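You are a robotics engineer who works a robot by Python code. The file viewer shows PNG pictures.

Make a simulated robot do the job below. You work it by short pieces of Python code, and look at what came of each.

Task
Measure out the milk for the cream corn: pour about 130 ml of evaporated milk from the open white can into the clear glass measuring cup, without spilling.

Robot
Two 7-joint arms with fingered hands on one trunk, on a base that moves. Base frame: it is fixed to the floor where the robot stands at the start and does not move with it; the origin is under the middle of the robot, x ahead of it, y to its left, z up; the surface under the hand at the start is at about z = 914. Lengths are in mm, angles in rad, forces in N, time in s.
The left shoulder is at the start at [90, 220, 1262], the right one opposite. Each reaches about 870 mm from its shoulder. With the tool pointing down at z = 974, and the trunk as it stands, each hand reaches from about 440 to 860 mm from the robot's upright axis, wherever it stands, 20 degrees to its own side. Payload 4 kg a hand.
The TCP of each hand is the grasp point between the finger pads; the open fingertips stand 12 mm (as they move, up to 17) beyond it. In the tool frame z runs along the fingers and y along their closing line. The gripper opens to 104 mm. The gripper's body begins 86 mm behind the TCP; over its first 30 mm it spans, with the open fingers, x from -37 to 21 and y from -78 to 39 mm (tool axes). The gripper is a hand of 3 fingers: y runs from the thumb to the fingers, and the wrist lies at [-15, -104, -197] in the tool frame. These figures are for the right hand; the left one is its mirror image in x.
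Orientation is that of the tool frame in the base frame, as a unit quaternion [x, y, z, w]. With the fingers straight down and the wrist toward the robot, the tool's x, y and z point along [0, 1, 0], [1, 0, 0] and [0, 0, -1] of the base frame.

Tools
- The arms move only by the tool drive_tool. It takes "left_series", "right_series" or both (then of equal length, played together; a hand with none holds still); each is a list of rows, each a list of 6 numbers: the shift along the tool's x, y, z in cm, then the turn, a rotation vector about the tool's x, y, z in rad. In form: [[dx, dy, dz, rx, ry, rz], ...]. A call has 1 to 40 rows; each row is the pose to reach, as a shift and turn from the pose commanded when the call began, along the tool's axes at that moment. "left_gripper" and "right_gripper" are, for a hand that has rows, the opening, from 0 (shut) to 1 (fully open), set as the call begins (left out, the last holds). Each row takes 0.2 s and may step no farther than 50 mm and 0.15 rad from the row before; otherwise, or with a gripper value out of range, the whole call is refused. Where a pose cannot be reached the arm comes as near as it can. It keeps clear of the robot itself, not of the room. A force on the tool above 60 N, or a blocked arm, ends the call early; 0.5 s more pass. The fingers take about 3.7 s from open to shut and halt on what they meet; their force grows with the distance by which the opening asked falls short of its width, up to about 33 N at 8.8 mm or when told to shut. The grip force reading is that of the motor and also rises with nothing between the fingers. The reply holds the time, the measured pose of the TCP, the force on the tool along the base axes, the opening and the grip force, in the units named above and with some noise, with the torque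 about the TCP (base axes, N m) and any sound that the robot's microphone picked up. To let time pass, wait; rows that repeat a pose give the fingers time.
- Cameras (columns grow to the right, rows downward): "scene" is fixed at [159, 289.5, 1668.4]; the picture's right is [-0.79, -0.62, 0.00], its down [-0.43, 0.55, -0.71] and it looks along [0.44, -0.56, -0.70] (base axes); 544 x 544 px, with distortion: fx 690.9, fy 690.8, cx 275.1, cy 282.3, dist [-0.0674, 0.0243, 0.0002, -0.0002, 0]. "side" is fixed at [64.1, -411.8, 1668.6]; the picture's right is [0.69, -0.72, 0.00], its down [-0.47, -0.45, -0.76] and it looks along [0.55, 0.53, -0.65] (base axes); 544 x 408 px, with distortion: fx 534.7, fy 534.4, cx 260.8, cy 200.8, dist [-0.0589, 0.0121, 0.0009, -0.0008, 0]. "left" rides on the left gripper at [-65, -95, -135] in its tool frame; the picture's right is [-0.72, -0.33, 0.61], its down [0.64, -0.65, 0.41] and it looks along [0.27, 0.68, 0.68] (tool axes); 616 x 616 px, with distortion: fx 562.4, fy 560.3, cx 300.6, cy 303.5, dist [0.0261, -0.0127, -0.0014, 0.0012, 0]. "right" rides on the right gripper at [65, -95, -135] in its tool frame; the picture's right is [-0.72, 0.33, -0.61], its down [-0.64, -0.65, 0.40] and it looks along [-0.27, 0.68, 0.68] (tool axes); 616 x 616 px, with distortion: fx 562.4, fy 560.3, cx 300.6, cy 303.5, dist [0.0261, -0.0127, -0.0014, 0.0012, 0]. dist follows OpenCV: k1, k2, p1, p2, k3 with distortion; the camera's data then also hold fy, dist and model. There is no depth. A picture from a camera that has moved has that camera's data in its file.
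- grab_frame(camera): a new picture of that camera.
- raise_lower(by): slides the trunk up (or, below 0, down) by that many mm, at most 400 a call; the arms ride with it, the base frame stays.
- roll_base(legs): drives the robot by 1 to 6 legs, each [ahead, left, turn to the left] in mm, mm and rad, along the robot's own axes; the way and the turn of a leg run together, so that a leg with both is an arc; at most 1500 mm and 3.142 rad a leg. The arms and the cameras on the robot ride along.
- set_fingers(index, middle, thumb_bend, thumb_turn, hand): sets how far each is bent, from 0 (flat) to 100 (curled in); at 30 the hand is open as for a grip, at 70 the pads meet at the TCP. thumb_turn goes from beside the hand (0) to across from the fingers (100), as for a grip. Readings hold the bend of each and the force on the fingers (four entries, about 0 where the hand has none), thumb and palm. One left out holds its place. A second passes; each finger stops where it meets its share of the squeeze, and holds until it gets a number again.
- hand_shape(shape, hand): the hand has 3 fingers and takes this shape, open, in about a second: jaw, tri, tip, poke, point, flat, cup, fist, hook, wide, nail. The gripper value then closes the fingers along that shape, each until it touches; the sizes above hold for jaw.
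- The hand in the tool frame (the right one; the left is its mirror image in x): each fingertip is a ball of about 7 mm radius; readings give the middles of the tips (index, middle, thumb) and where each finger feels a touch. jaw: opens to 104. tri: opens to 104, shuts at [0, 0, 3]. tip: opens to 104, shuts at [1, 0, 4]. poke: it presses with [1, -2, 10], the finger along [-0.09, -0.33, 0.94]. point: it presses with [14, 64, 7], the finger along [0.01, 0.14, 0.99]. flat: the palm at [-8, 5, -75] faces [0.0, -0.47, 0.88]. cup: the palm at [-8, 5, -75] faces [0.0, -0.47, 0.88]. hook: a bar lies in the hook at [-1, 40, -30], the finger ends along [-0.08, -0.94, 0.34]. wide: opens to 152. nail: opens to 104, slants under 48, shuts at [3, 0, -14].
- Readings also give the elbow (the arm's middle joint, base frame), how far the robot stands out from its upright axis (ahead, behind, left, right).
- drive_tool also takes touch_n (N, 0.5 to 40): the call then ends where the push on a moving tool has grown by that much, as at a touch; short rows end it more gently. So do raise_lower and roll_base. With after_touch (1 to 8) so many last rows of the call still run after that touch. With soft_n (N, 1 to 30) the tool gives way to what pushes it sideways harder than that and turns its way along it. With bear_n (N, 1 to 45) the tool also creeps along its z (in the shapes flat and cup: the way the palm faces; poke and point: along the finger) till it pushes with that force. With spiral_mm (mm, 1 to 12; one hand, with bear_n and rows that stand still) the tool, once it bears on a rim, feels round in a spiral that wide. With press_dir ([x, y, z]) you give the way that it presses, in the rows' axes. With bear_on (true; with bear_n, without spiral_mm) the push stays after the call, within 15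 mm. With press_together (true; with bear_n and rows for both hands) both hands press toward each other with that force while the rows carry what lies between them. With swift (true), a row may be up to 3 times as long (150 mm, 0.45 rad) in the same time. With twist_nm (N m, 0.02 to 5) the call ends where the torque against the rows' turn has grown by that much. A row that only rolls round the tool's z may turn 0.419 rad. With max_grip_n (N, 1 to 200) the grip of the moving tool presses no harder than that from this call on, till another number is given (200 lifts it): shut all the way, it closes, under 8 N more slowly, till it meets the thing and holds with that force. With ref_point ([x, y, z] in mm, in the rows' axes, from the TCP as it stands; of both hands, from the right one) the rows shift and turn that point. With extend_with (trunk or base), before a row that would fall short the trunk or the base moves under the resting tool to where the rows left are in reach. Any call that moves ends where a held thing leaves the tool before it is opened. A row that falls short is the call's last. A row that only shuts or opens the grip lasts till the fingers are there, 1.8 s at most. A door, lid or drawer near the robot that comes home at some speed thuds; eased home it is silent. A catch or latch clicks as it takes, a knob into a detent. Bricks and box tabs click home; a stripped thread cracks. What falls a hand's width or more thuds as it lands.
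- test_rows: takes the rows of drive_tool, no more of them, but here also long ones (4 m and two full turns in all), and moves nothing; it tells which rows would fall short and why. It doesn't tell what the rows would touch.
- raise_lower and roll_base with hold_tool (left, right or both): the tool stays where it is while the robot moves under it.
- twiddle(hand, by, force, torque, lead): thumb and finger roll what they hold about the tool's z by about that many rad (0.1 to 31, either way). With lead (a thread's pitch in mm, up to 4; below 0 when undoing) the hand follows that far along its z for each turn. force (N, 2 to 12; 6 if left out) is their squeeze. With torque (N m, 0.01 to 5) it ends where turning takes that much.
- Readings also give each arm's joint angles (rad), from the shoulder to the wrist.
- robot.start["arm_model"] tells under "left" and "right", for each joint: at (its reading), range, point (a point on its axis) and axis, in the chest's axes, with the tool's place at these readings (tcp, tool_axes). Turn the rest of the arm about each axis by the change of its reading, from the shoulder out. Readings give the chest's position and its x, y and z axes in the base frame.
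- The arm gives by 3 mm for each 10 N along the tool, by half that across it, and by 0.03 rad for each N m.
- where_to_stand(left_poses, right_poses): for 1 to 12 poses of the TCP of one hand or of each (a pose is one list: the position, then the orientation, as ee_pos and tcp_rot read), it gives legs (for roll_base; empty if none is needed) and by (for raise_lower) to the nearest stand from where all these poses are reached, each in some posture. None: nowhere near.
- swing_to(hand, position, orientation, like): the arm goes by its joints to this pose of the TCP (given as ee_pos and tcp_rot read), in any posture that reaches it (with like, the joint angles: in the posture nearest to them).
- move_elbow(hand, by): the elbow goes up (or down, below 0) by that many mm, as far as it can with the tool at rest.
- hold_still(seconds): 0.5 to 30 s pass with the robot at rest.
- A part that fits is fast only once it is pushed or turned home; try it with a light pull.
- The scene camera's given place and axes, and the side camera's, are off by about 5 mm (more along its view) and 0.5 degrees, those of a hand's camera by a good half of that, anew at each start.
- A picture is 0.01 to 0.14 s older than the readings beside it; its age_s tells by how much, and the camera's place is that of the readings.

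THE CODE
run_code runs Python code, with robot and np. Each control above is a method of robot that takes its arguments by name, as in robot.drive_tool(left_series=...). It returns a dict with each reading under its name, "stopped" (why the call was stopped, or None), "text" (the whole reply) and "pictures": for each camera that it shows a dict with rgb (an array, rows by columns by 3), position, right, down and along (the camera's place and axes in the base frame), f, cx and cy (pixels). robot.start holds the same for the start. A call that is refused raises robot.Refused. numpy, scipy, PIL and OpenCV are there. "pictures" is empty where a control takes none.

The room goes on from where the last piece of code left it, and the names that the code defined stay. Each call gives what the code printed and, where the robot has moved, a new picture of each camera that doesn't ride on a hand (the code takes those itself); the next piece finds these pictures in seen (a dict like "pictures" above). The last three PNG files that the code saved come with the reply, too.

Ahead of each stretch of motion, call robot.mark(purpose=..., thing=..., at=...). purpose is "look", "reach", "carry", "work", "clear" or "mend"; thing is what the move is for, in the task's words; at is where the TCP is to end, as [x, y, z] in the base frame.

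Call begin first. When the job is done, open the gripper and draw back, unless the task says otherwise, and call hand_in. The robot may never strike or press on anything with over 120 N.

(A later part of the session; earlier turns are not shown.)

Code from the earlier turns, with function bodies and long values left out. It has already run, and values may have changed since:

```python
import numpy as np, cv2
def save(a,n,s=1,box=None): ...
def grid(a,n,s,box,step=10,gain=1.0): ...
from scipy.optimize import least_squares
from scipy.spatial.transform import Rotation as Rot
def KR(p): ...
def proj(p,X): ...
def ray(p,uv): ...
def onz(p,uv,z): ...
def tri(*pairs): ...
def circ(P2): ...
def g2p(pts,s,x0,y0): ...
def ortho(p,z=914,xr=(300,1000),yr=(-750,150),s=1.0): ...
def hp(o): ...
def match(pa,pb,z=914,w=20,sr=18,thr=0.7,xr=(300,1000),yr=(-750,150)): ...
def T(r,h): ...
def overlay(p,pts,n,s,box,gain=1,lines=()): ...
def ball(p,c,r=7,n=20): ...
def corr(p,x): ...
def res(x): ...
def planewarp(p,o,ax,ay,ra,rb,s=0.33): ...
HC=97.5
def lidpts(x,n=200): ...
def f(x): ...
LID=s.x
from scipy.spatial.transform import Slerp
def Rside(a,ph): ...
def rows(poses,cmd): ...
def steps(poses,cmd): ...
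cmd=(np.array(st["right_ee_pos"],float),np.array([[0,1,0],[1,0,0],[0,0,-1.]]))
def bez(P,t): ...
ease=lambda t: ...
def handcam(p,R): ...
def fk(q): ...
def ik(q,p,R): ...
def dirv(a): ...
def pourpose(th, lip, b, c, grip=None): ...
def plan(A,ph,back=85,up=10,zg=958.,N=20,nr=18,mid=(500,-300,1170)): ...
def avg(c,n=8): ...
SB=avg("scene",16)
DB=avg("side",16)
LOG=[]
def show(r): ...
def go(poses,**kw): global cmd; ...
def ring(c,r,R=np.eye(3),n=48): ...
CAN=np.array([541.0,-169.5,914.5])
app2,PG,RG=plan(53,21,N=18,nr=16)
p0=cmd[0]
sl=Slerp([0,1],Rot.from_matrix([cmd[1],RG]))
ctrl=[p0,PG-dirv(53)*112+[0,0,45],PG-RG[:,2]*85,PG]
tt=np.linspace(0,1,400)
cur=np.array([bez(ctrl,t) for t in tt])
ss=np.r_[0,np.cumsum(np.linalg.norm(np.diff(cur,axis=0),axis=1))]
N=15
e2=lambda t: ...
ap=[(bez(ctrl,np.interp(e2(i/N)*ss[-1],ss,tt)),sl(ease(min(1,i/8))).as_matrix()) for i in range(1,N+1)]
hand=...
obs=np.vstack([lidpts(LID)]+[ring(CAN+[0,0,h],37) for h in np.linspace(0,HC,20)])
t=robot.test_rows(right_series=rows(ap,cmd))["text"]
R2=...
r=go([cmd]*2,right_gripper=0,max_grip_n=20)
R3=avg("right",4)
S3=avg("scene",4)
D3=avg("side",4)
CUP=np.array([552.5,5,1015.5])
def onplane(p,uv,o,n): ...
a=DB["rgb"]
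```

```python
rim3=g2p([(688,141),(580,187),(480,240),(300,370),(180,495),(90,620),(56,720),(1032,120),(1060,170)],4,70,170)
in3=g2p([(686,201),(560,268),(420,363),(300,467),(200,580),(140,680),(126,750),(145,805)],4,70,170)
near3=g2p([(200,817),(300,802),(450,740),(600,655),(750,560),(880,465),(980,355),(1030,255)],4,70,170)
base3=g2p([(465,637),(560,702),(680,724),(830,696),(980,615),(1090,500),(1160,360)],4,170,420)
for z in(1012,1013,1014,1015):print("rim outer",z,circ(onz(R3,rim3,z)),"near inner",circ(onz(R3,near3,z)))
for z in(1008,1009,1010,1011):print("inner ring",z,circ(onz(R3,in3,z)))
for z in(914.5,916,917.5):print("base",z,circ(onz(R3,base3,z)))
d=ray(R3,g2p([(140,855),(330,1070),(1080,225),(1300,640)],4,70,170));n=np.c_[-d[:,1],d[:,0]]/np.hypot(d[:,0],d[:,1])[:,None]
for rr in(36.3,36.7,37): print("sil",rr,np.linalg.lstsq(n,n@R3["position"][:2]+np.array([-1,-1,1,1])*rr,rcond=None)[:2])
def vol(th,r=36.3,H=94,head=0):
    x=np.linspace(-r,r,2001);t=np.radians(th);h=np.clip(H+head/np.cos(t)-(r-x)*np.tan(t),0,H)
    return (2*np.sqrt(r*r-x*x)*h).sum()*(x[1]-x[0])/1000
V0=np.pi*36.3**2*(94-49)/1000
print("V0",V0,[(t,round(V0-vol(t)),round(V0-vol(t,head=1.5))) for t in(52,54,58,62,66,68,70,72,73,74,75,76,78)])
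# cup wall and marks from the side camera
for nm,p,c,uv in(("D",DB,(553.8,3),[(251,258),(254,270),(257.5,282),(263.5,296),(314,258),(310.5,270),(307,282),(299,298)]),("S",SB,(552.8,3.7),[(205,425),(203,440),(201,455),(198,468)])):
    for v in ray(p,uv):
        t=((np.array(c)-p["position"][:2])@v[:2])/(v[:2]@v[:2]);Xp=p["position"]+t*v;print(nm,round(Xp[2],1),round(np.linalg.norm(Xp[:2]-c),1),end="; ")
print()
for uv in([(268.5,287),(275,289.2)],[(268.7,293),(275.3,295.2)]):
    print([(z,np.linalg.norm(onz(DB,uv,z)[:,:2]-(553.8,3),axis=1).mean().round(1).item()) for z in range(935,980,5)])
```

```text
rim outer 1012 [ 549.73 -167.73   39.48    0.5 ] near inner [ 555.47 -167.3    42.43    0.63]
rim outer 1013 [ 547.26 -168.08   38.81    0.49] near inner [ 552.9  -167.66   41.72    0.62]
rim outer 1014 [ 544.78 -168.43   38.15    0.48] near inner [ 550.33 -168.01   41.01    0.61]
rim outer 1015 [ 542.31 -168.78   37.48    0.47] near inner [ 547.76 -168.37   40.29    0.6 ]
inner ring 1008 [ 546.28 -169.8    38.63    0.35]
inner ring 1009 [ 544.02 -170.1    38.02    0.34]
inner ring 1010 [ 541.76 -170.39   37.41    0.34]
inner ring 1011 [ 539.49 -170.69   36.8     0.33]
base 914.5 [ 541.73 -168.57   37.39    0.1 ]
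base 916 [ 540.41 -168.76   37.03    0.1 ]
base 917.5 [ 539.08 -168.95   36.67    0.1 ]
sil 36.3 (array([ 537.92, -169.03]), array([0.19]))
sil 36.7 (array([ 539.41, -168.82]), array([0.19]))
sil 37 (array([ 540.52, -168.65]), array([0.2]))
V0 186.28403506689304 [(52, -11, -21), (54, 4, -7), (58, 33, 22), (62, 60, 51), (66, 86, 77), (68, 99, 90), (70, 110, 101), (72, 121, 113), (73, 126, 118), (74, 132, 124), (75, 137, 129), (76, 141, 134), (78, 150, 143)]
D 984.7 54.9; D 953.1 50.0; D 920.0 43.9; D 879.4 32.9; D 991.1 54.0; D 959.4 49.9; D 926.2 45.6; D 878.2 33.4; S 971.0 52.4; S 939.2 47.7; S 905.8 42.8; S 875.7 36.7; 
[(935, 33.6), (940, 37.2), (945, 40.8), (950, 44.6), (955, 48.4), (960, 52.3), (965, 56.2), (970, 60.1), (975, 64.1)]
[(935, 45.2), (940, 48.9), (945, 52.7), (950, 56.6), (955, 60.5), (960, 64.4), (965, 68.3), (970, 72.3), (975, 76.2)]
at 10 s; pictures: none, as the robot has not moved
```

```python
from scipy.spatial import cKDTree
CAN=np.array([541.5,-168.7,914.5]);HC=99.5
PGm=np.array([540.75,-163.75,959.5]);RGm=Rot.from_quat([LOG[-1]["right_tcp_rot"],LOG[-2]["right_tcp_rot"]]).mean().as_matrix()
GR=(PGm,RGm)
canT=(np.vstack([lidpts(LID,40)]+[ring(CAN+[0,0,h],37.4,n=120) for h in np.linspace(0,HC,40)])-PGm)@RGm
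handC=[((6,38,4),8),((-11,40,4),8),((10,47,-27),11),((-16,49,-27),11),((-18,36,-62),12),((1,-37,3),8),((1,-46,-15),12),((3,-43,-48),12),((5,-28,-72),19),((65,-95,-135),28),((-15,-104,-197),60)]
rimP=np.vstack([ring([CUP[0],CUP[1],z],57.5-(CUP[2]-z)*0.13,n=180) for z in np.arange(CUP[2],915,-5)])
hp_=np.array([(55,1008),(65,1009),(75,1008),(83,1005),(90,1000),(95,992),(98,982),(98,966),(92,955)],float)
hdl=np.vstack([np.r_[CUP[:2],0]+np.outer(hp_[:,0],dirv(-73))+np.outer(hp_[:,1],[0,0,1])+w*dirv(17) for w in(-9,0,9)])
kr,kh=cKDTree(rimP),cKDTree(hdl)
def clr(p,R):
    X=p+canT@R.T;H=np.array([p+R@c for c,_ in handC]);hr=np.array([x for _,x in handC])
    return np.array([kr.query(X)[0].min(),kh.query(X)[0].min(),min((kr.query(H)[0]-hr).min(),(kh.query(H)[0]-hr).min()),X[:,2].min()-914.5])
Bh,Ch=82,78
DL=-19
def lipat(th):
    s=np.radians(90-min(th,80));return CUP+dirv(Ch)*DL+[0,0,(57.5+DL)*np.tan(s)+9/np.cos(s)]
def PP(th,grip=None): return pourpose(th,lipat(th),Bh,Ch,grip or GR)
p1,R1_=PP(46);sl=Slerp([0,1],Rot.from_matrix([cmd[1],R1_]));N=18
mj=lambda t:3*t*t-2*t**3
carry=[(bez([cmd[0],cmd[0]+[0,0,65],p1-dirv(Ch)*50+[0,0,3],p1],mj(i/N)),sl(mj(max(0,(i-3)/(N-3)))).as_matrix()) for i in range(1,N+1)]
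print(steps(carry,cmd).max(0))
q=r["right_joint angles"]
ps=[PP(t) for t in(50,55,60,65,70,75,80)]
for p,R in carry+ps:
    q=ik(q,p,R);print(p.round(),clr(p,R).round(),q,fk(q)[2][3].round(),fk(q)[2][5].round(),proj(handcam(p,R),[CUP,CUP-[0,0,75]]).round().ravel(),proj(DB,[fk(q)[2][5],p+R@[65,-95,-135]]).round().ravel())
print(robot.test_rows(right_series=rows(carry+ps,cmd))["text"])
```

```text
[11.68  0.08]
[ 543. -165.  960.] [80. 46. 67.  0.] [ 0.02  0.89 -0.55  2.14 -0.27 -0.61  2.43] [ 103. -463. 1032.] [ 346. -253. 1016.] [-337.  573. -120.  683.] [324. 432. 318. 348.]
[ 543. -165.  965.] [80. 46. 67.  5.] [ 0.03  0.9  -0.54  2.15 -0.26 -0.62  2.43] [ 104. -465. 1035.] [ 346. -253. 1021.] [-320.  581. -109.  688.] [324. 430. 318. 346.]
[ 543. -164.  972.] [80. 46. 67. 12.] [ 0.04  0.91 -0.54  2.17 -0.24 -0.64  2.43] [ 107. -468. 1038.] [ 345. -253. 1028.] [-293.  592.  -91.  695.] [324. 428. 318. 343.]
[ 542. -163.  981.] [78. 45. 66. 21.] [ 0.05  0.93 -0.54  2.2  -0.22 -0.67  2.42] [ 111. -471. 1043.] [ 345. -251. 1039.] [-265.  601.  -72.  700.] [323. 423. 317. 338.]
[ 541. -161.  991.] [75. 43. 66. 30.] [ 0.08  0.95 -0.55  2.23 -0.18 -0.73  2.39] [ 119. -475. 1050.] [ 344. -246. 1052.] [-239.  603.  -58.  703.] [321. 415. 314. 330.]
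[ 540. -157. 1002.] [71. 41. 66. 40.] [ 0.12  0.97 -0.57  2.27 -0.15 -0.81  2.36] [ 129. -479. 1057.] [ 343. -239. 1068.] [-216.  600.  -48.  701.] [317. 406. 309. 320.]
[ 539. -152. 1012.] [66. 40. 66. 48.] [ 0.17  0.99 -0.59  2.31 -0.11 -0.9   2.31] [ 142. -481. 1064.] [ 342. -229. 1085.] [-195.  592.  -42.  697.] [310. 394. 302. 309.]
[ 537. -145. 1021.] [60. 38. 65. 56.] [ 0.23  0.99 -0.62  2.35 -0.07 -1.01  2.25] [ 158. -479. 1069.] [ 340. -217. 1102.] [-175.  579.  -39.  689.] [302. 381. 293. 297.]
[ 535. -138. 1030.] [54. 35. 61. 63.] [ 0.3   0.98 -0.66  2.38 -0.05 -1.13  2.19] [ 177. -475. 1071.] [ 339. -201. 1118.] [-156.  563.  -37.  679.] [292. 366. 283. 284.]
[ 533. -129. 1037.] [48. 33. 55. 69.] [ 0.38  0.95 -0.69  2.4  -0.02 -1.25  2.12] [ 197. -466. 1072.] [ 339. -184. 1132.] [-137.  544.  -37.  667.] [281. 350. 272. 273.]
[ 532. -119. 1042.] [41. 30. 49. 73.] [ 0.45  0.91 -0.73  2.41 -0.01 -1.38  2.06] [ 218. -455. 1072.] [ 338. -166. 1144.] [-117.  525.  -37.  654.] [270. 335. 261. 261.]
[ 531. -110. 1046.] [34. 27. 42. 76.] [ 0.52  0.87 -0.78  2.41 -0.01 -1.49  2.  ] [ 239. -441. 1072.] [ 339. -147. 1154.] [-96. 506. -36. 641.] [258. 320. 251. 252.]
[ 531. -100. 1049.] [28. 24. 36. 79.] [ 0.59  0.82 -0.82  2.39 -0.01 -1.59  1.95] [ 259. -426. 1073.] [ 340. -128. 1162.] [-76. 490. -35. 629.] [247. 307. 241. 243.]
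[ 532.  -92. 1050.] [22. 21. 30. 80.] [ 0.65  0.78 -0.86  2.38 -0.02 -1.68  1.9 ] [ 276. -411. 1074.] [ 342. -111. 1167.] [-55. 476. -33. 619.] [238. 295. 234. 237.]
[ 532.  -84. 1051.] [16. 19. 25. 81.] [ 0.69  0.74 -0.89  2.35 -0.02 -1.74  1.86] [ 289. -398. 1076.] [ 344.  -96. 1170.] [-37. 465. -30. 611.] [230. 286. 227. 231.]
[ 533.  -79. 1051.] [12. 16. 21. 81.] [ 0.73  0.71 -0.91  2.33 -0.03 -1.79  1.84] [ 299. -388. 1078.] [ 346.  -84. 1172.] [-22. 457. -28. 605.] [225. 279. 223. 228.]
[ 534.  -75. 1051.] [10. 15. 19. 81.] [ 0.75  0.69 -0.93  2.32 -0.03 -1.81  1.82] [ 305. -381. 1080.] [ 347.  -77. 1173.] [-12. 453. -26. 601.] [221. 274. 220. 226.]
[ 534.  -74. 1051.] [ 9. 14. 18. 82.] [ 0.76  0.69 -0.93  2.31 -0.03 -1.82  1.81] [ 307. -379. 1080.] [ 347.  -74. 1173.] [ -8. 452. -25. 600.] [220. 273. 219. 225.]
[ 534.  -75. 1049.] [ 9. 15. 18. 81.] [ 0.79  0.67 -0.96  2.3  -0.03 -1.87  1.77] [ 315. -373. 1085.] [ 349.  -66. 1175.] [-17. 433. -50. 586.] [217. 268. 217. 225.]
[ 534.  -75. 1049.] [ 9. 16. 18. 82.] [ 0.83  0.66 -0.99  2.28 -0.02 -1.92  1.72] [ 325. -365. 1092.] [ 351.  -56. 1176.] [-25. 411. -78. 568.] [212. 262. 214. 224.]
[ 534.  -75. 1049.] [ 9. 17. 19. 84.] [ 0.88  0.64 -1.02  2.25 -0.01 -1.97  1.67] [ 334. -356. 1099.] [ 353.  -45. 1178.] [ -29.  390. -104.  549.] [208. 256. 212. 224.]
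[ 534.  -75. 1050.] [ 9. 18. 20. 87.] [ 0.92  0.62 -1.05  2.22 -0.01 -2.02  1.61] [ 344. -347. 1106.] [ 356.  -34. 1179.] [ -31.  371. -129.  529.] [203. 250. 209. 224.]
[ 534.  -74. 1051.] [ 9. 19. 21. 90.] [ 0.96  0.6  -1.08  2.19  0.   -2.07  1.56] [ 352. -337. 1114.] [ 358.  -22. 1179.] [ -29.  353. -151.  508.] [198. 244. 207. 224.]
[ 534.  -73. 1052.] [ 9. 19. 21. 95.] [ 1.    0.57 -1.11  2.16  0.01 -2.11  1.51] [ 361. -327. 1122.] [ 361.  -10. 1179.] [ -24.  336. -171.  487.] [194. 238. 204. 224.]
[ 535.  -71. 1054.] [  9.  20.  22. 100.] [ 1.04  0.55 -1.15  2.13  0.02 -2.15  1.46] [ 368. -316. 1129.] [ 363.    2. 1178.] [ -16.  321. -189.  464.] [189. 233. 202. 225.]
every row is in reach
right fingertips at the last pose, as now bent (base frame): [[569.0, -77.0, 1070.0], [564.0, -93.0, 1073.0], [503.0, -62.0, 1036.0]]
at 10 s; pictures: scene, side
```

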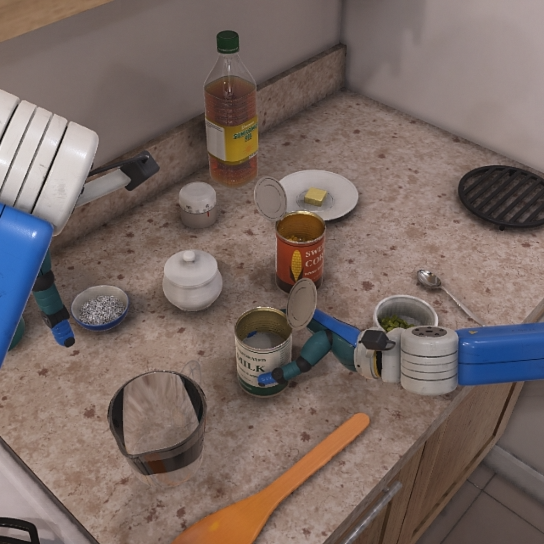

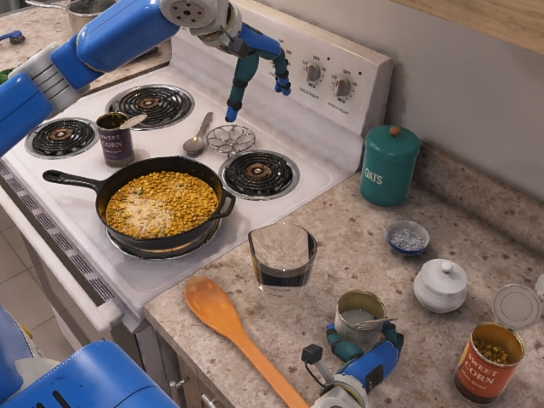

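```python
Bh,Ch=82,86
p1,R1_=pourpose(38,CUP+dirv(Ch)*(-34)+[0,0,64],Bh,Ch,GR);sl=Slerp([0,1],Rot.from_matrix([cmd[1],R1_]));N=16
carry=[(bez([cmd[0],cmd[0]+[0,0,65],p1-dirv(Ch)*45+[0,0,0],p1],mj(i/N)),sl(mj(max(0,(i-3)/(N-3)))).as_matrix()) for i in range(1,N+1)]
ps=[PP(t) for t in(46,50,55,60,65,70,75,80)]
q=r["right_joint angles"];cl=np.array([clr(*x) for x in carry]);print(cl.min(0),p1)
for p,R in ps:
    q=ik(q,p,R);print(p.round(),clr(p,R).round(),q)
t=robot.test_rows(right_series=rows(carry+ps,cmd))["text"];print(t)
def weigh(s):
    w=robot.hold_still(seconds=s);LOG.append(w);print(w["t"],{k:v for k,v in w.items() if "mean" in k or "torque" in k or "contact" in k or "sound" in k});return w
if t.startswith("every") and cl[:,:3].min()>12:
    robot.mark(purpose="carry",thing="open white can of evaporated milk",at=p1.round().tolist())
    r=go(carry);show(r)
    w0=weigh(3);print(w0["text"])
    R4=avg("right",4);S4=avg("scene",6);D4=avg("side",6)
    save(np.hstack([R3["rgb"],R4["rgb"]]),"a.png",1.5)
    grid(S4["rgb"],"b.png",5,(100,240,320,490))
```

```text
[20.83 12.94 30.39  0.57] [ 544.57  -87.84 1056.56]
[ 545.  -75. 1051.] [ 9.  6. 18. 82.] [ 0.76  0.8  -0.92  2.32  0.07 -1.62  1.78]
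[ 545.  -76. 1049.] [ 9.  7. 18. 81.] [ 0.79  0.78 -0.94  2.31  0.07 -1.67  1.74]
[ 545.  -77. 1049.] [ 9.  9. 18. 82.] [ 0.83  0.77 -0.98  2.29  0.06 -1.72  1.69]
[ 545.  -77. 1049.] [ 9. 11. 19. 84.] [ 0.88  0.75 -1.01  2.27  0.06 -1.78  1.64]
[ 545.  -77. 1050.] [ 9. 13. 20. 87.] [ 0.92  0.72 -1.05  2.25  0.06 -1.84  1.59]
[ 545.  -76. 1051.] [ 9. 14. 21. 90.] [ 0.96  0.7  -1.08  2.23  0.06 -1.89  1.54]
[ 545.  -75. 1052.] [ 9. 15. 21. 95.] [ 1.01  0.67 -1.12  2.21  0.06 -1.94  1.49]
[ 546.  -73. 1054.] [  9.  16.  22. 100.] [ 1.05  0.64 -1.16  2.18  0.06 -1.99  1.44]
every row is in reach
right fingertips at the last pose, as now bent (base frame): [[580.0, -73.0, 1070.0], [578.0, -90.0, 1073.0], [513.0, -68.0, 1036.0]]
err [-2.27  1.14  1.74] [0.35 0.09 0.13]
None {'t': 13.5, 'ee_pos': [542.3, -86.7, 1058.3], 'tcp_rot': [0.784, 0.527, 0.326, -0.033], 'contact_force': [-0.4, -0.7, -2.4], 'wrist_torque': [-0.01, -0.03, 0.01], 'gripper_width': 61.1, 'gripper_force': 20.0, 'shape': 'jaw', 'bend': [46.0, 45.0, 47.0, 100.0], 'finger forces': [13.4, 6.9, 0.0, 0.1, 20.2, 0.0], 'fingertips': [[6.2, 37.7, 3.8], [-10.7, 40.2, 4.2], [0.0, -38.2, 3.5]], 'touch': [[4.2, 33.4, 3.1], [-10.4, 35.5, 2.8], [-1.6, -34.0, -1.2]], 'joint angles': [0.677, 0.869, -0.84, 2.375, 0.094, -1.511, 1.88], 'elbow': [275.8, -430.9, 1097.5], "right joints allow a turn about the tool's z of": [1.047, -6.283], 'chest position': [4.0, -0.9, 1245.3]}
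16.5 {'left_contact_force': [0.2, -0.2, -0.6], 'left_mean force': [0.01, 0.14, -0.11], 'left_wrist_torque': [0.02, -0.03, -0.02], 'right_contact_force': [0.4, -0.9, -1.9], 'right_mean force': [-0.06, 0.01, -2.41], 'right_wrist_torque': [0.01, -0.03, 0.04]}
t: 16.5
left_ee_pos: [590.7, 97.0, 1240.5]
left_tcp_rot: [0.708, 0.707, 0.0, -0.001]
left_contact_force: [0.2, -0.2, -0.6]
left_mean force: [0.01, 0.14, -0.11]
left_wrist_torque: [0.02, -0.03, -0.02]
left_gripper_width: 103.4
left_gripper_force: 0.0
left_shape: jaw
left_bend: [30.0, 30.0, 30.0, 97.0]
left_finger forces: [0.0, 0.0, 0.0, 0.0, 0.0, 0.0]
left_fingertips: [[-6.0, 58.2, 3.1], [10.6, 59.8, 4.0], [-0.4, -58.9, 2.2]]
left_joint angles: [1.346, 0.782, -0.614, 1.805, 1.012, -1.876, 0.998]
left_elbow: [384.3, 357.5, 1262.0]
right_ee_pos: [542.4, -87.1, 1058.4]
right_tcp_rot: [0.784, 0.527, 0.327, -0.033]
right_contact_force: [0.4, -0.9, -1.9]
right_mean force: [-0.06, 0.01, -2.41]
right_wrist_torque: [0.01, -0.03, 0.04]
right_gripper_width: 61.1
right_gripper_force: 20.2
right_shape: jaw
right_bend: [46.0, 45.0, 47.0, 100.0]
right_finger forces: [13.4, 6.9, 0.0, 0.0, 20.3, 0.1]
right_fingertips: [[6.2, 37.7, 3.8], [-10.7, 40.2, 4.2], [0.0, -38.2, 3.5]]
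right_touch: [[4.8, 33.9, 2.5], [-11.2, 36.6, 2.9], [-0.3, -33.8, -1.8]]
right_joint angles: [0.677, 0.871, -0.84, 2.375, 0.094, -1.51, 1.88]
right_elbow: [275.8, -430.9, 1097.5]
trunk travel left (down, up): [-661.0, 279.0]
robot x, y, heading: [2.2, 2.4, 0.004]
stands out: [666.0, 306.0, 436.0, 507.0]
chest position: [4.0, -1.1, 1245.3]
chest axes: [[1.0, 0.0, -0.003], [0.0, 1.0, 0.0003], [0.003, -0.0003, 1.0]]
at 17 s; pictures: scene, side, a.png, b.png
```

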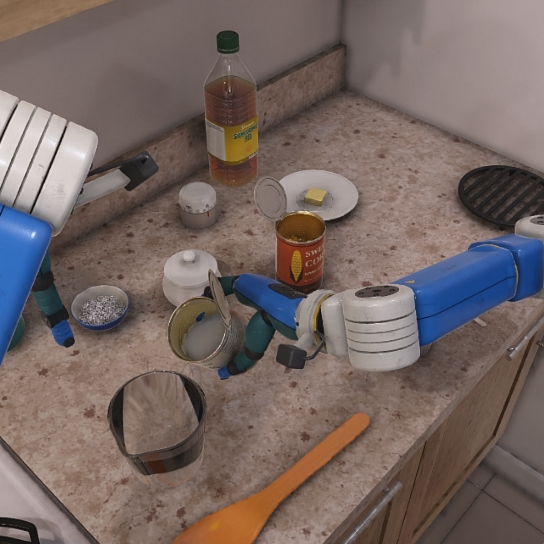

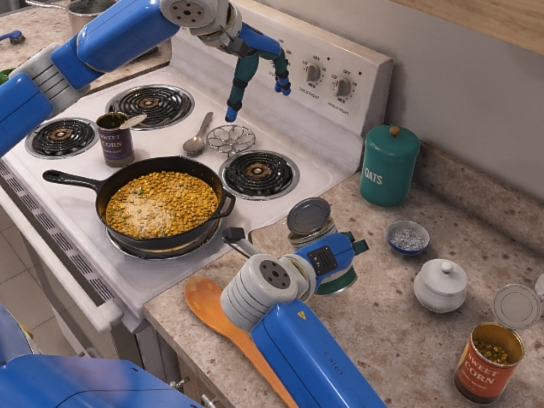

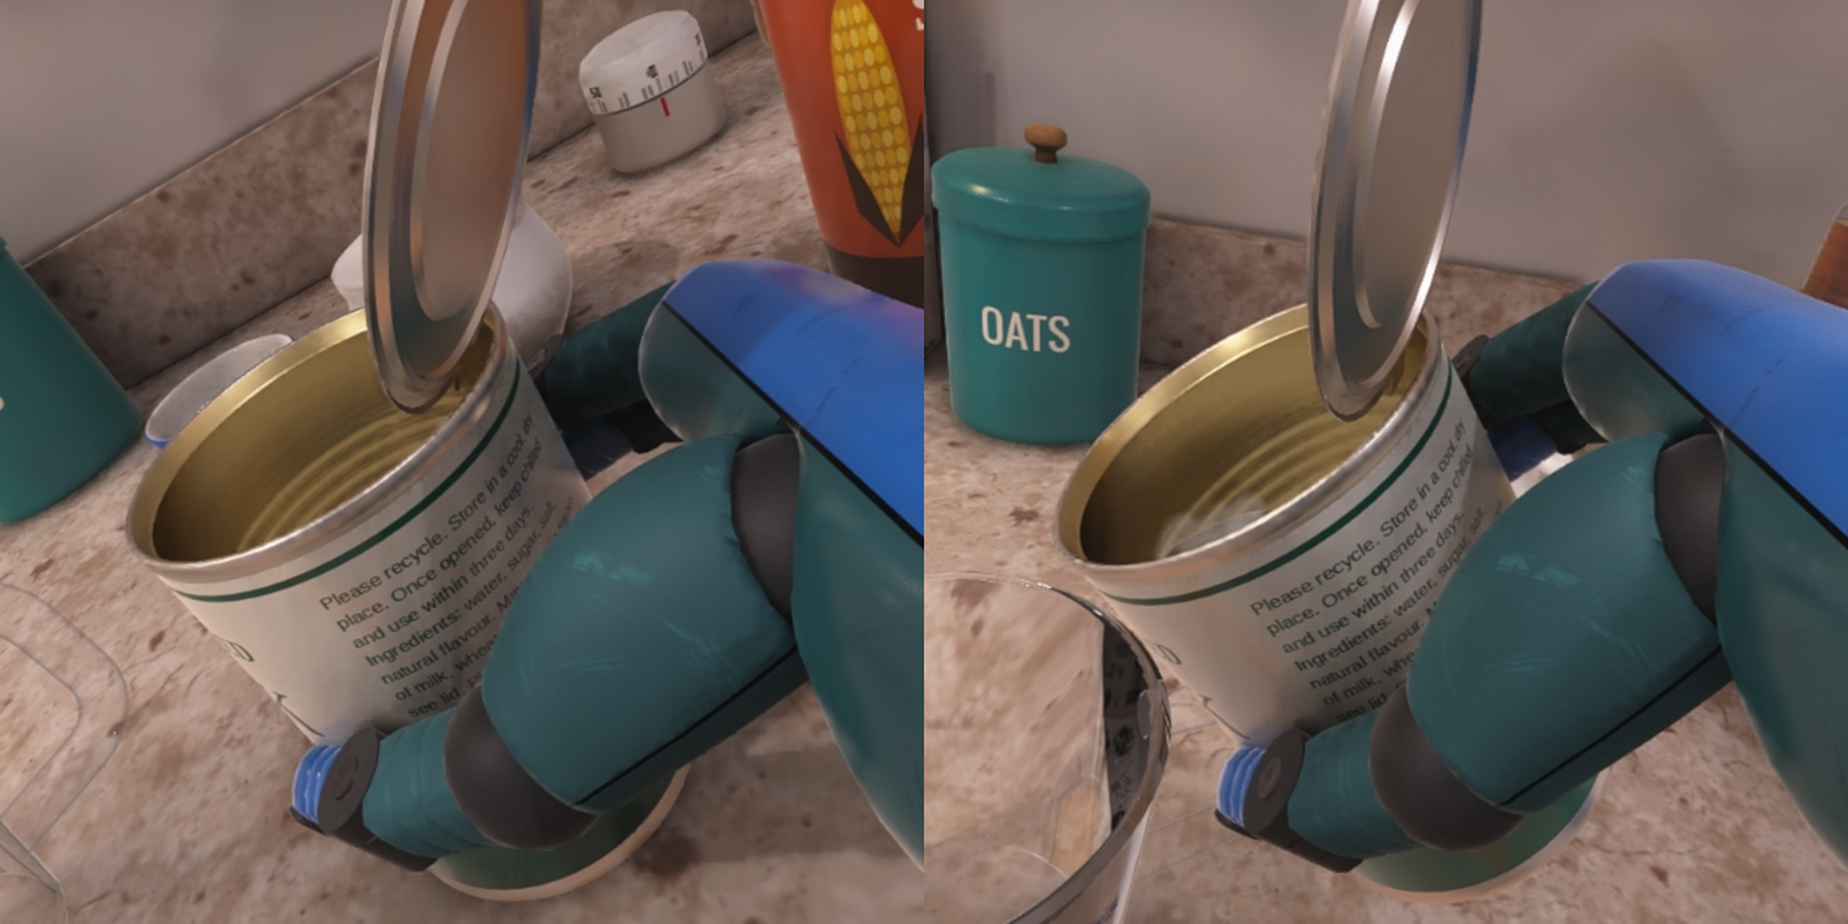

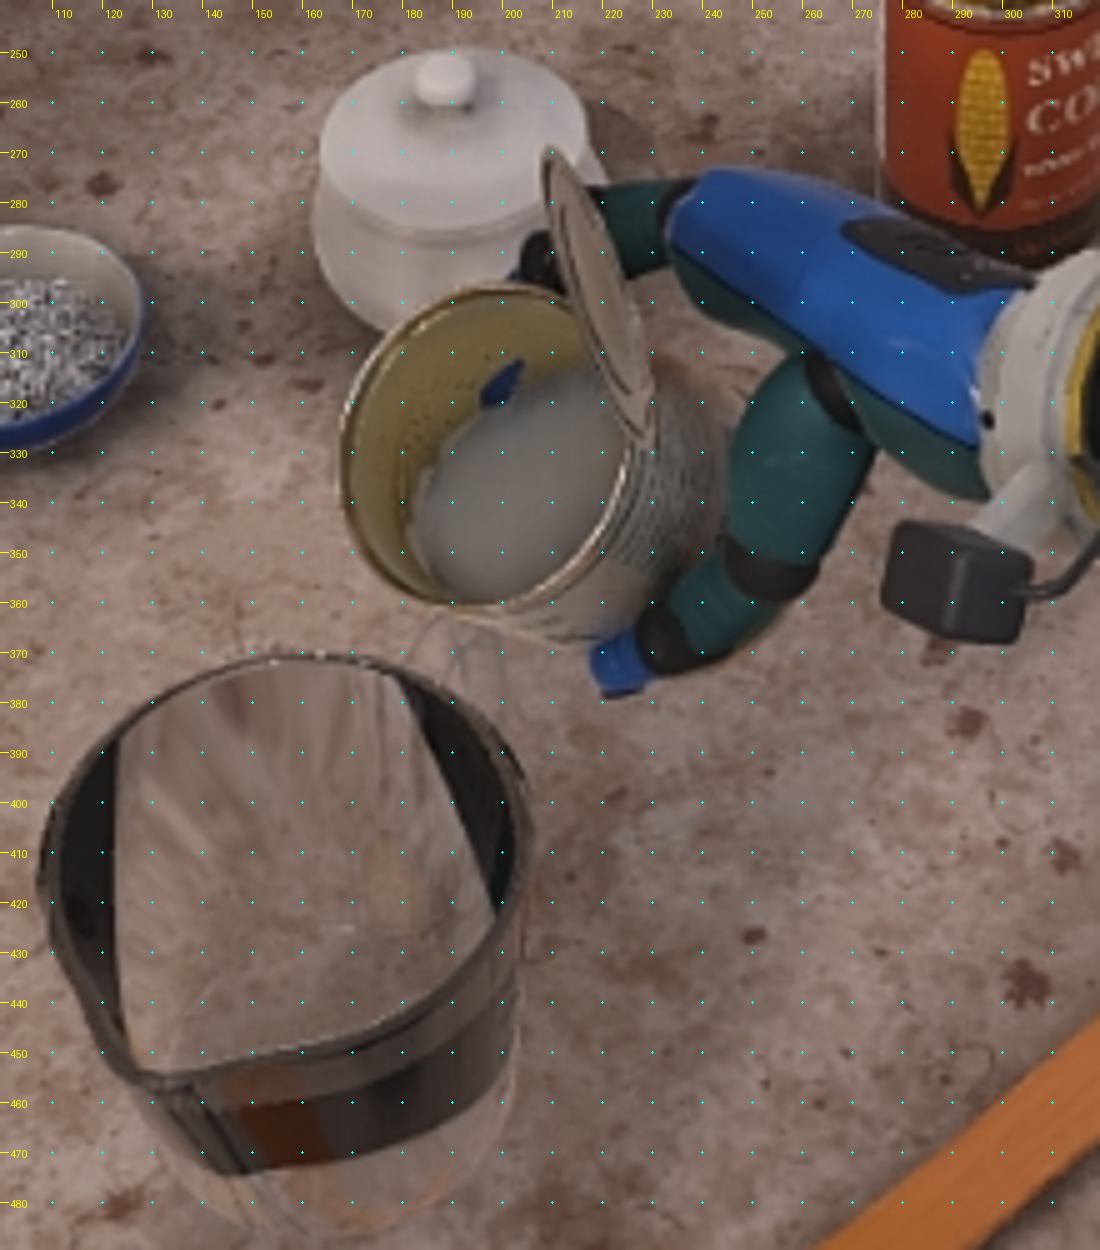

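```python
w1=weigh(8)
R5=avg("right",6);S5=avg("scene",8)
from scipy.ndimage import map_coordinates
# points on the can (base frame at the grasp), visible in R3
mask=np.zeros((616,616),np.uint8)
for poly in([(118,388),(150,387),(200,369),(260,331),(310,285),(340,240),(352,262),(378,318),(345,365),(318,420),(305,460),(250,478),(205,478),(160,432)],[(296,580),(330,569),(375,572),(405,547),(450,522),(436,552),(410,579),(375,594),(335,598),(310,592)]):
    cv2.fillPoly(mask,[np.array(poly)],1)
az,hh=np.meshgrid(np.radians(np.arange(125,255,0.6)),np.arange(0.5,98,0.35))
Xs=CAN+np.c_[37*np.cos(az).ravel(),37*np.sin(az).ravel(),hh.ravel()]
u=proj(R3,Xs);ok=mask[np.clip(u[:,1].round().astype(int),0,615),np.clip(u[:,0].round().astype(int),0,615)]>0;Xs=Xs[ok]
az,hh=np.meshgrid(np.radians(np.arange(-5,85,0.6)),np.arange(92,100,0.35))
Xs=np.vstack([Xs,CAN+np.c_[36.5*np.cos(az).ravel(),36.5*np.sin(az).ravel(),hh.ravel()]])[::2]
def nrm(a,s):
    g=np.log(np.clip(a.mean(2),5,255)).astype(np.float32);h=cv2.GaussianBlur(g,(0,0),s)-cv2.GaussianBlur(g,(0,0),s*2.5)
    return h/np.sqrt(cv2.GaussianBlur(h*h,(0,0),10)+1e-4)
def fitcan(img,x0=np.zeros(6)):
    x=x0.copy();u0=proj(R3,Xs)
    for s in(4,2,1):
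        A=map_coordinates(nrm(R3["rgb"],s),u0.T[::-1],order=1);B=nrm(img,s)
        def f(x):
            u=proj(R3,PGm+x[:3]+Rot.from_rotvec(np.radians(x[3:])).apply(Xs-PGm));return map_coordinates(B.astype(float),u.T[::-1],order=1)-A
        so=least_squares(f,x,loss="soft_l1",f_scale=0.3,max_nfev=25);x=so.x
    print("slip",x,"rms",np.sqrt(np.mean(so.fun**2)).round(2));return x
def gripof(x):
    # equivalent tool pose relative to the standing can
    Rs=Rot.from_rotvec(np.radians(x[3:])).as_matrix();return PGm-Rs.T@x[:3],Rs.T@RGm
def canpose(r,g):
    p,R=T(r,"right");Rw=R@g[1].T;ax=Rw[:,2];top=p+Rw@(CAN+[0,0,HC]-g[0]);dn=np.array([0,0,-1.])+ax*ax[2];dn/=np.linalg.norm(dn)
    print("tilt",np.degrees(np.arccos(ax[2])).round(2),"heading",np.degrees(np.arctan2(ax[1],ax[0])).round(1),"lip-cup",top+dn*37.3-CUP);return top,Rw
x4=fitcan(R4["rgb"]);x5=fitcan(R5["rgb"],x4);x2=fitcan(R2["rgb"])
top,Rw=canpose(w1,gripof(x5))
overlay(S5,np.vstack([ring(top,37,Rw),ring(CUP,57)]),"a.png",7,(100,280,260,470))
overlay(R5,np.vstack([ring(top,37,Rw),ring(top-Rw[:,2]*HC,37.4,Rw),ring(CUP,57,n=100),hdl]),"b.png",2,(0,0,616,616))
```

```text
24.5 {'left_contact_force': [1.4, -0.5, -0.3], 'left_mean force': [-0.04, -0.02, -0.06], 'left_wrist_torque': [0.0, 0.0, -0.03], 'right_contact_force': [0.1, 0.1, -2.7], 'right_mean force': [-0.08, -0.02, -2.4], 'right_wrist_torque': [0.02, 0.02, -0.06]}
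slip [-0.31  0.07 -0.48  0.86 -0.67 -0.09] rms 0.28
slip [-0.31  0.07 -0.48  0.86 -0.68 -0.09] rms 0.28
slip [ 1.44 -0.47 -0.16 -0.05  0.02 -0.42] rms 0.25
tilt 36.64 heading 87.0 lip-cup [ -6.02 -33.91  66.85]
at 25 s; pictures: scene, side, a.png, b.png
```

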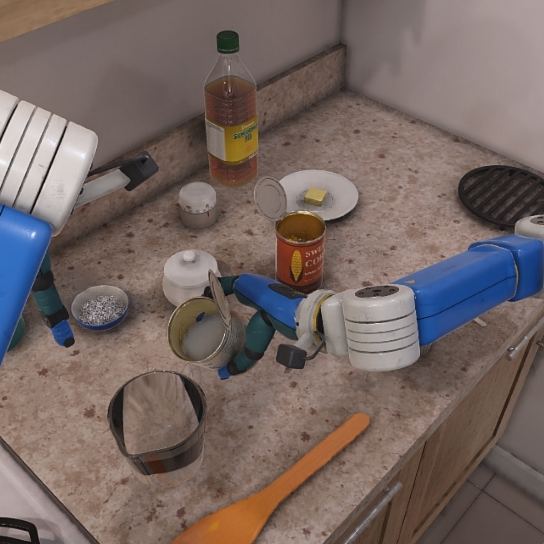

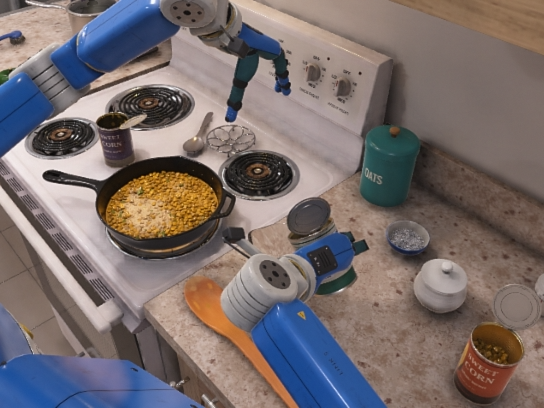

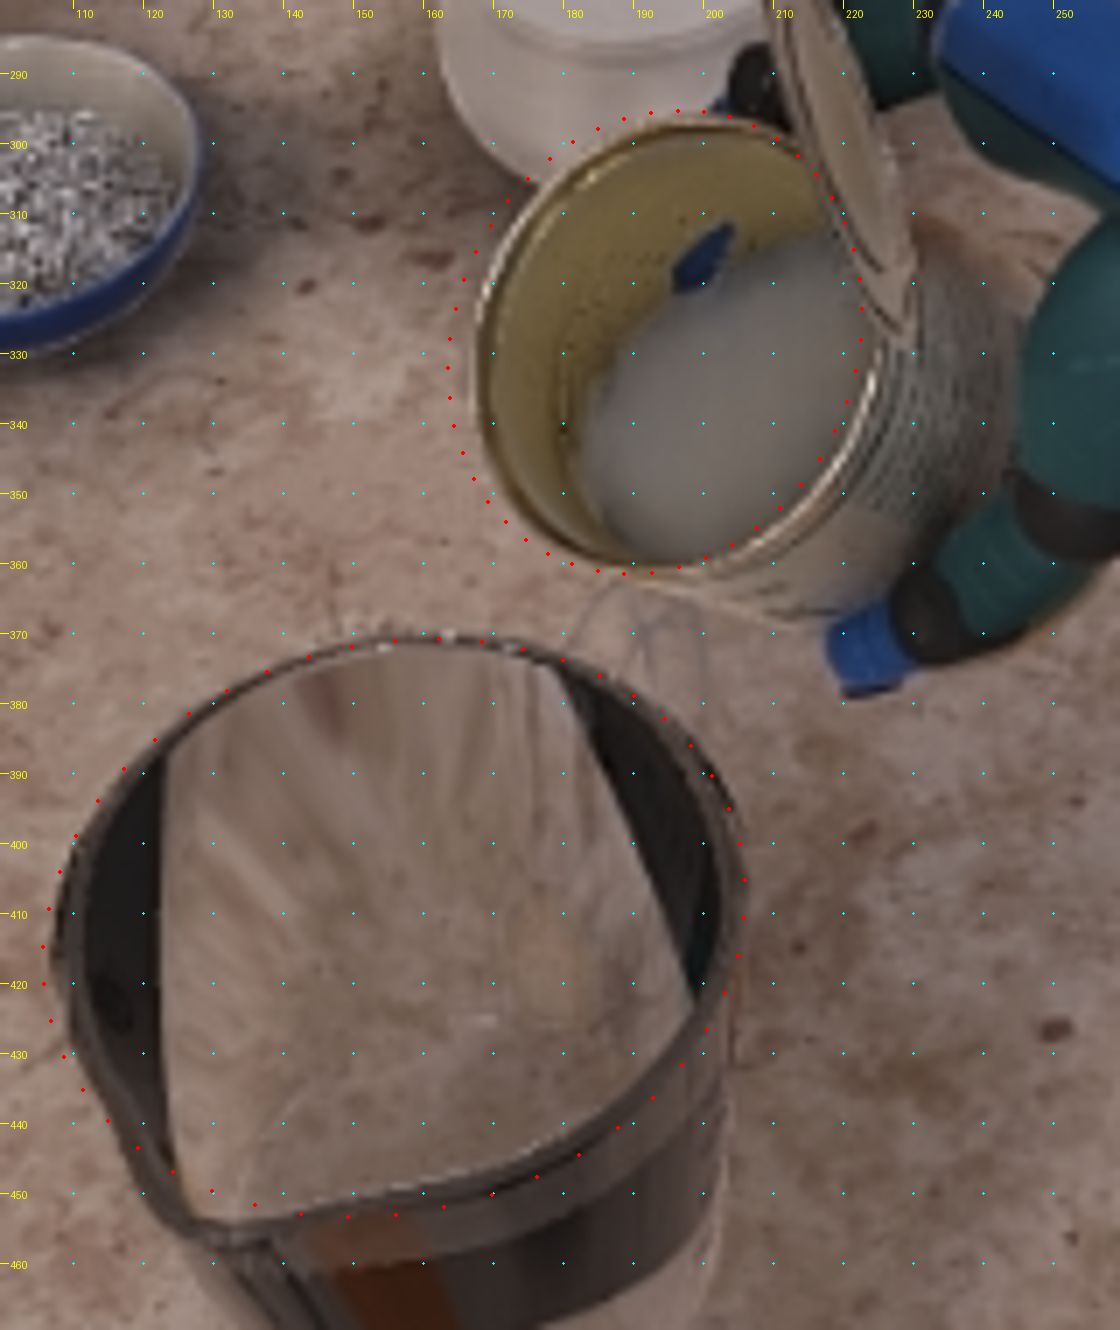

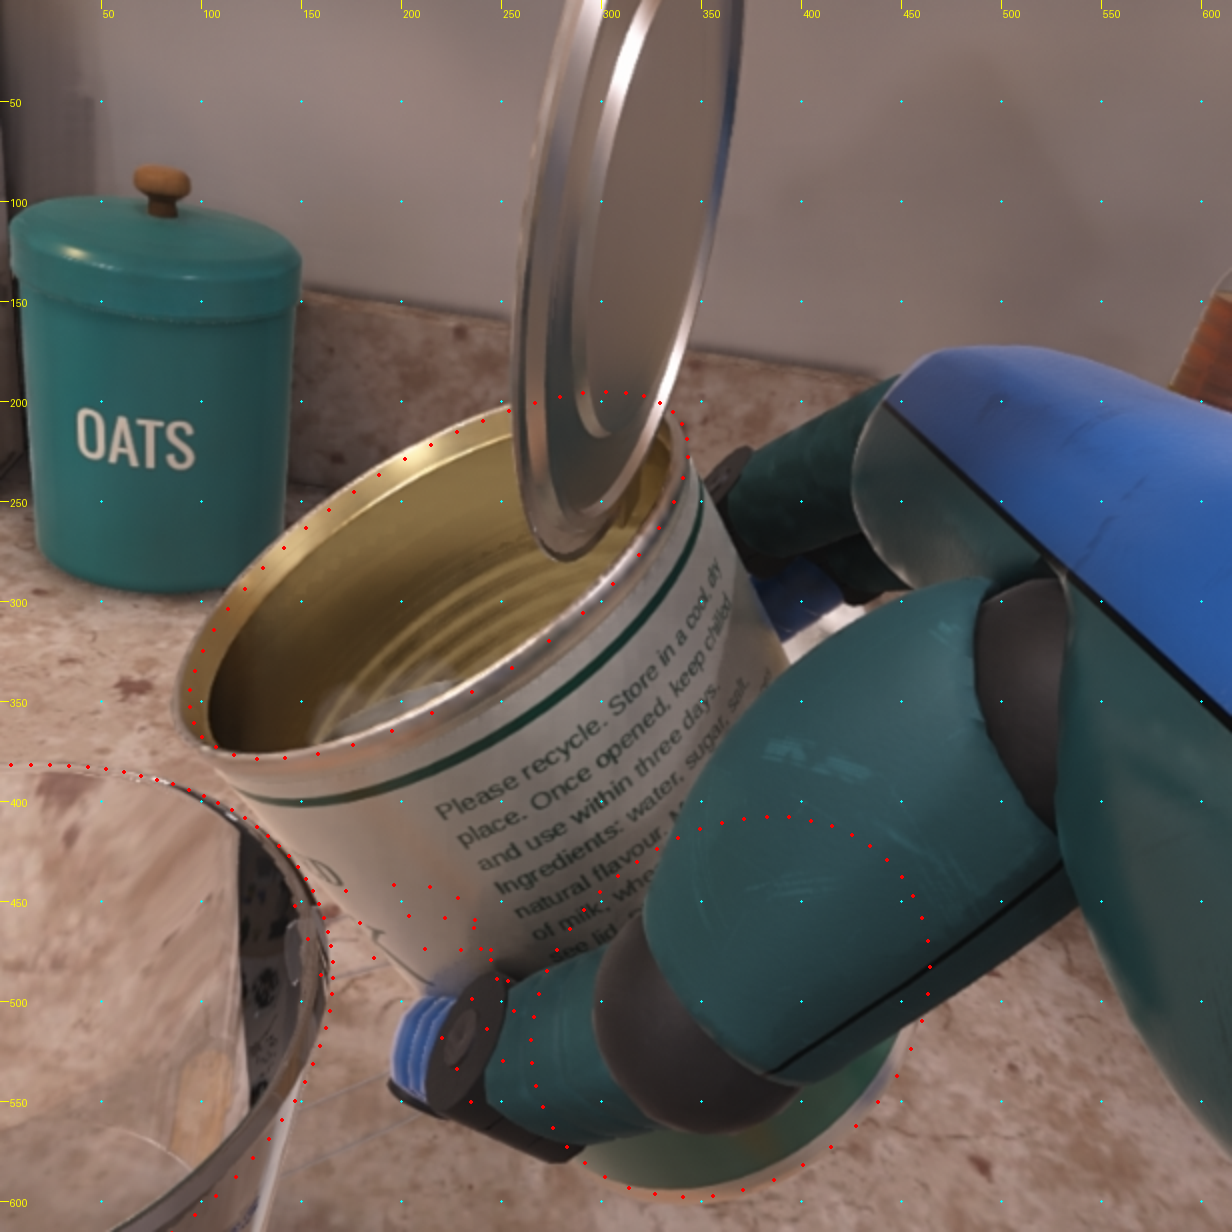

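```python
G5=gripof(x5)
def lipat(th):
    s=np.radians(90-min(th,80));return CUP+[2,0,0]+dirv(Ch)*DL+[0,0,(57.5+DL)*np.tan(s)+9/np.cos(s)+np.interp(th,[50,66],[4,0])]
DL=-17
ths=[37.6,39,41,43.5,46,48.3,50.3,52,53.5]+list(np.arange(54.8,69.5,1.2))+[70.1,70.7,71]
lip0=CUP+[-3.8,-34.8,65.1];pour=[]
for t_ in ths:
    w=np.clip((t_-37)/(52-37),0,1);lp=lipat(t_) if w>=1 else lip0*(1-w)+lipat(52)*w
    pour.append(pourpose(t_,lp,Bh,Ch,G5))
canT=(np.vstack([lidpts(LID,40)]+[ring(CAN+[0,0,h],37.4,n=120) for h in np.linspace(0,HC,40)])-G5[0])@G5[1]
cl=np.array([clr(*x) for x in pour]);print(len(pour),cl.min(0),steps(pour,cmd).max(0))
t=robot.test_rows(right_series=rows(pour,cmd))["text"];print(t)
if t.startswith("every") and cl[:,:3].min()>7:
    robot.mark(purpose="work",thing="pour evaporated milk from the can into the glass measuring cup",at=pour[-1][0].round().tolist())
    r=go(pour)
    Ra=avg("right",1);Sa=avg("scene",1)
    wa=weigh(2)
    R6=avg("right",3);S6=avg("scene",6);show(r)
    save(np.hstack([Ra["rgb"],R6["rgb"]]),"a.png",1.5)
    save(np.hstack([np.array(grid(p["rgb"],"b.png",5,(95,290,275,500))) for p in(Sa,S6)]),"b.png")
```

```text
25 [ 8.9   9.81 17.91 85.79] [2.45 0.04]
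every row is in reach
right fingertips at the last pose, as now bent (base frame): [[582.0, -76.0, 1068.0], [580.0, -93.0, 1069.0], [515.0, -65.0, 1034.0]]
err [-2.8   1.79  1.58] [ 0.09  0.02 -0.21]
31.8 {'left_contact_force': [0.3, -0.3, -0.3], 'left_mean force': [0.05, 0.13, 0.0], 'left_wrist_torque': [0.0, -0.02, -0.02], 'right_contact_force': [1.0, -0.4, -1.8], 'right_mean force': [-0.21, 0.03, -1.52], 'right_wrist_torque': [-0.01, -0.03, 0.01]}
None {'t': 29.7, 'ee_pos': [545.1, -71.6, 1053.7], 'tcp_rot': [0.77, 0.594, 0.139, 0.188], 'contact_force': [-0.4, 0.3, -1.2], 'wrist_torque': [0.01, 0.0, 0.02], 'gripper_width': 61.1, 'gripper_force': 19.9, 'shape': 'jaw', 'bend': [46.0, 45.0, 48.0, 100.0], 'finger forces': [13.4, 6.7, 0.1, 0.1, 20.2, 0.0], 'fingertips': [[6.2, 37.7, 3.8], [-10.7, 40.2, 4.2], [0.0, -38.2, 3.5]], 'touch': [[5.2, 33.9, 3.1], [-11.4, 35.3, 2.9], [0.1, -34.7, -1.6]], 'joint angles': [1.011, 0.681, -1.108, 2.224, 0.087, -1.941, 1.539], 'elbow': [356.4, -355.7, 1136.6], "right joints allow a turn about the tool's z of": [0.0, -4.887], 'chest position': [4.1, -0.6, 1245.4]}
at 32 s; pictures: scene, side, a.png, b.png
```

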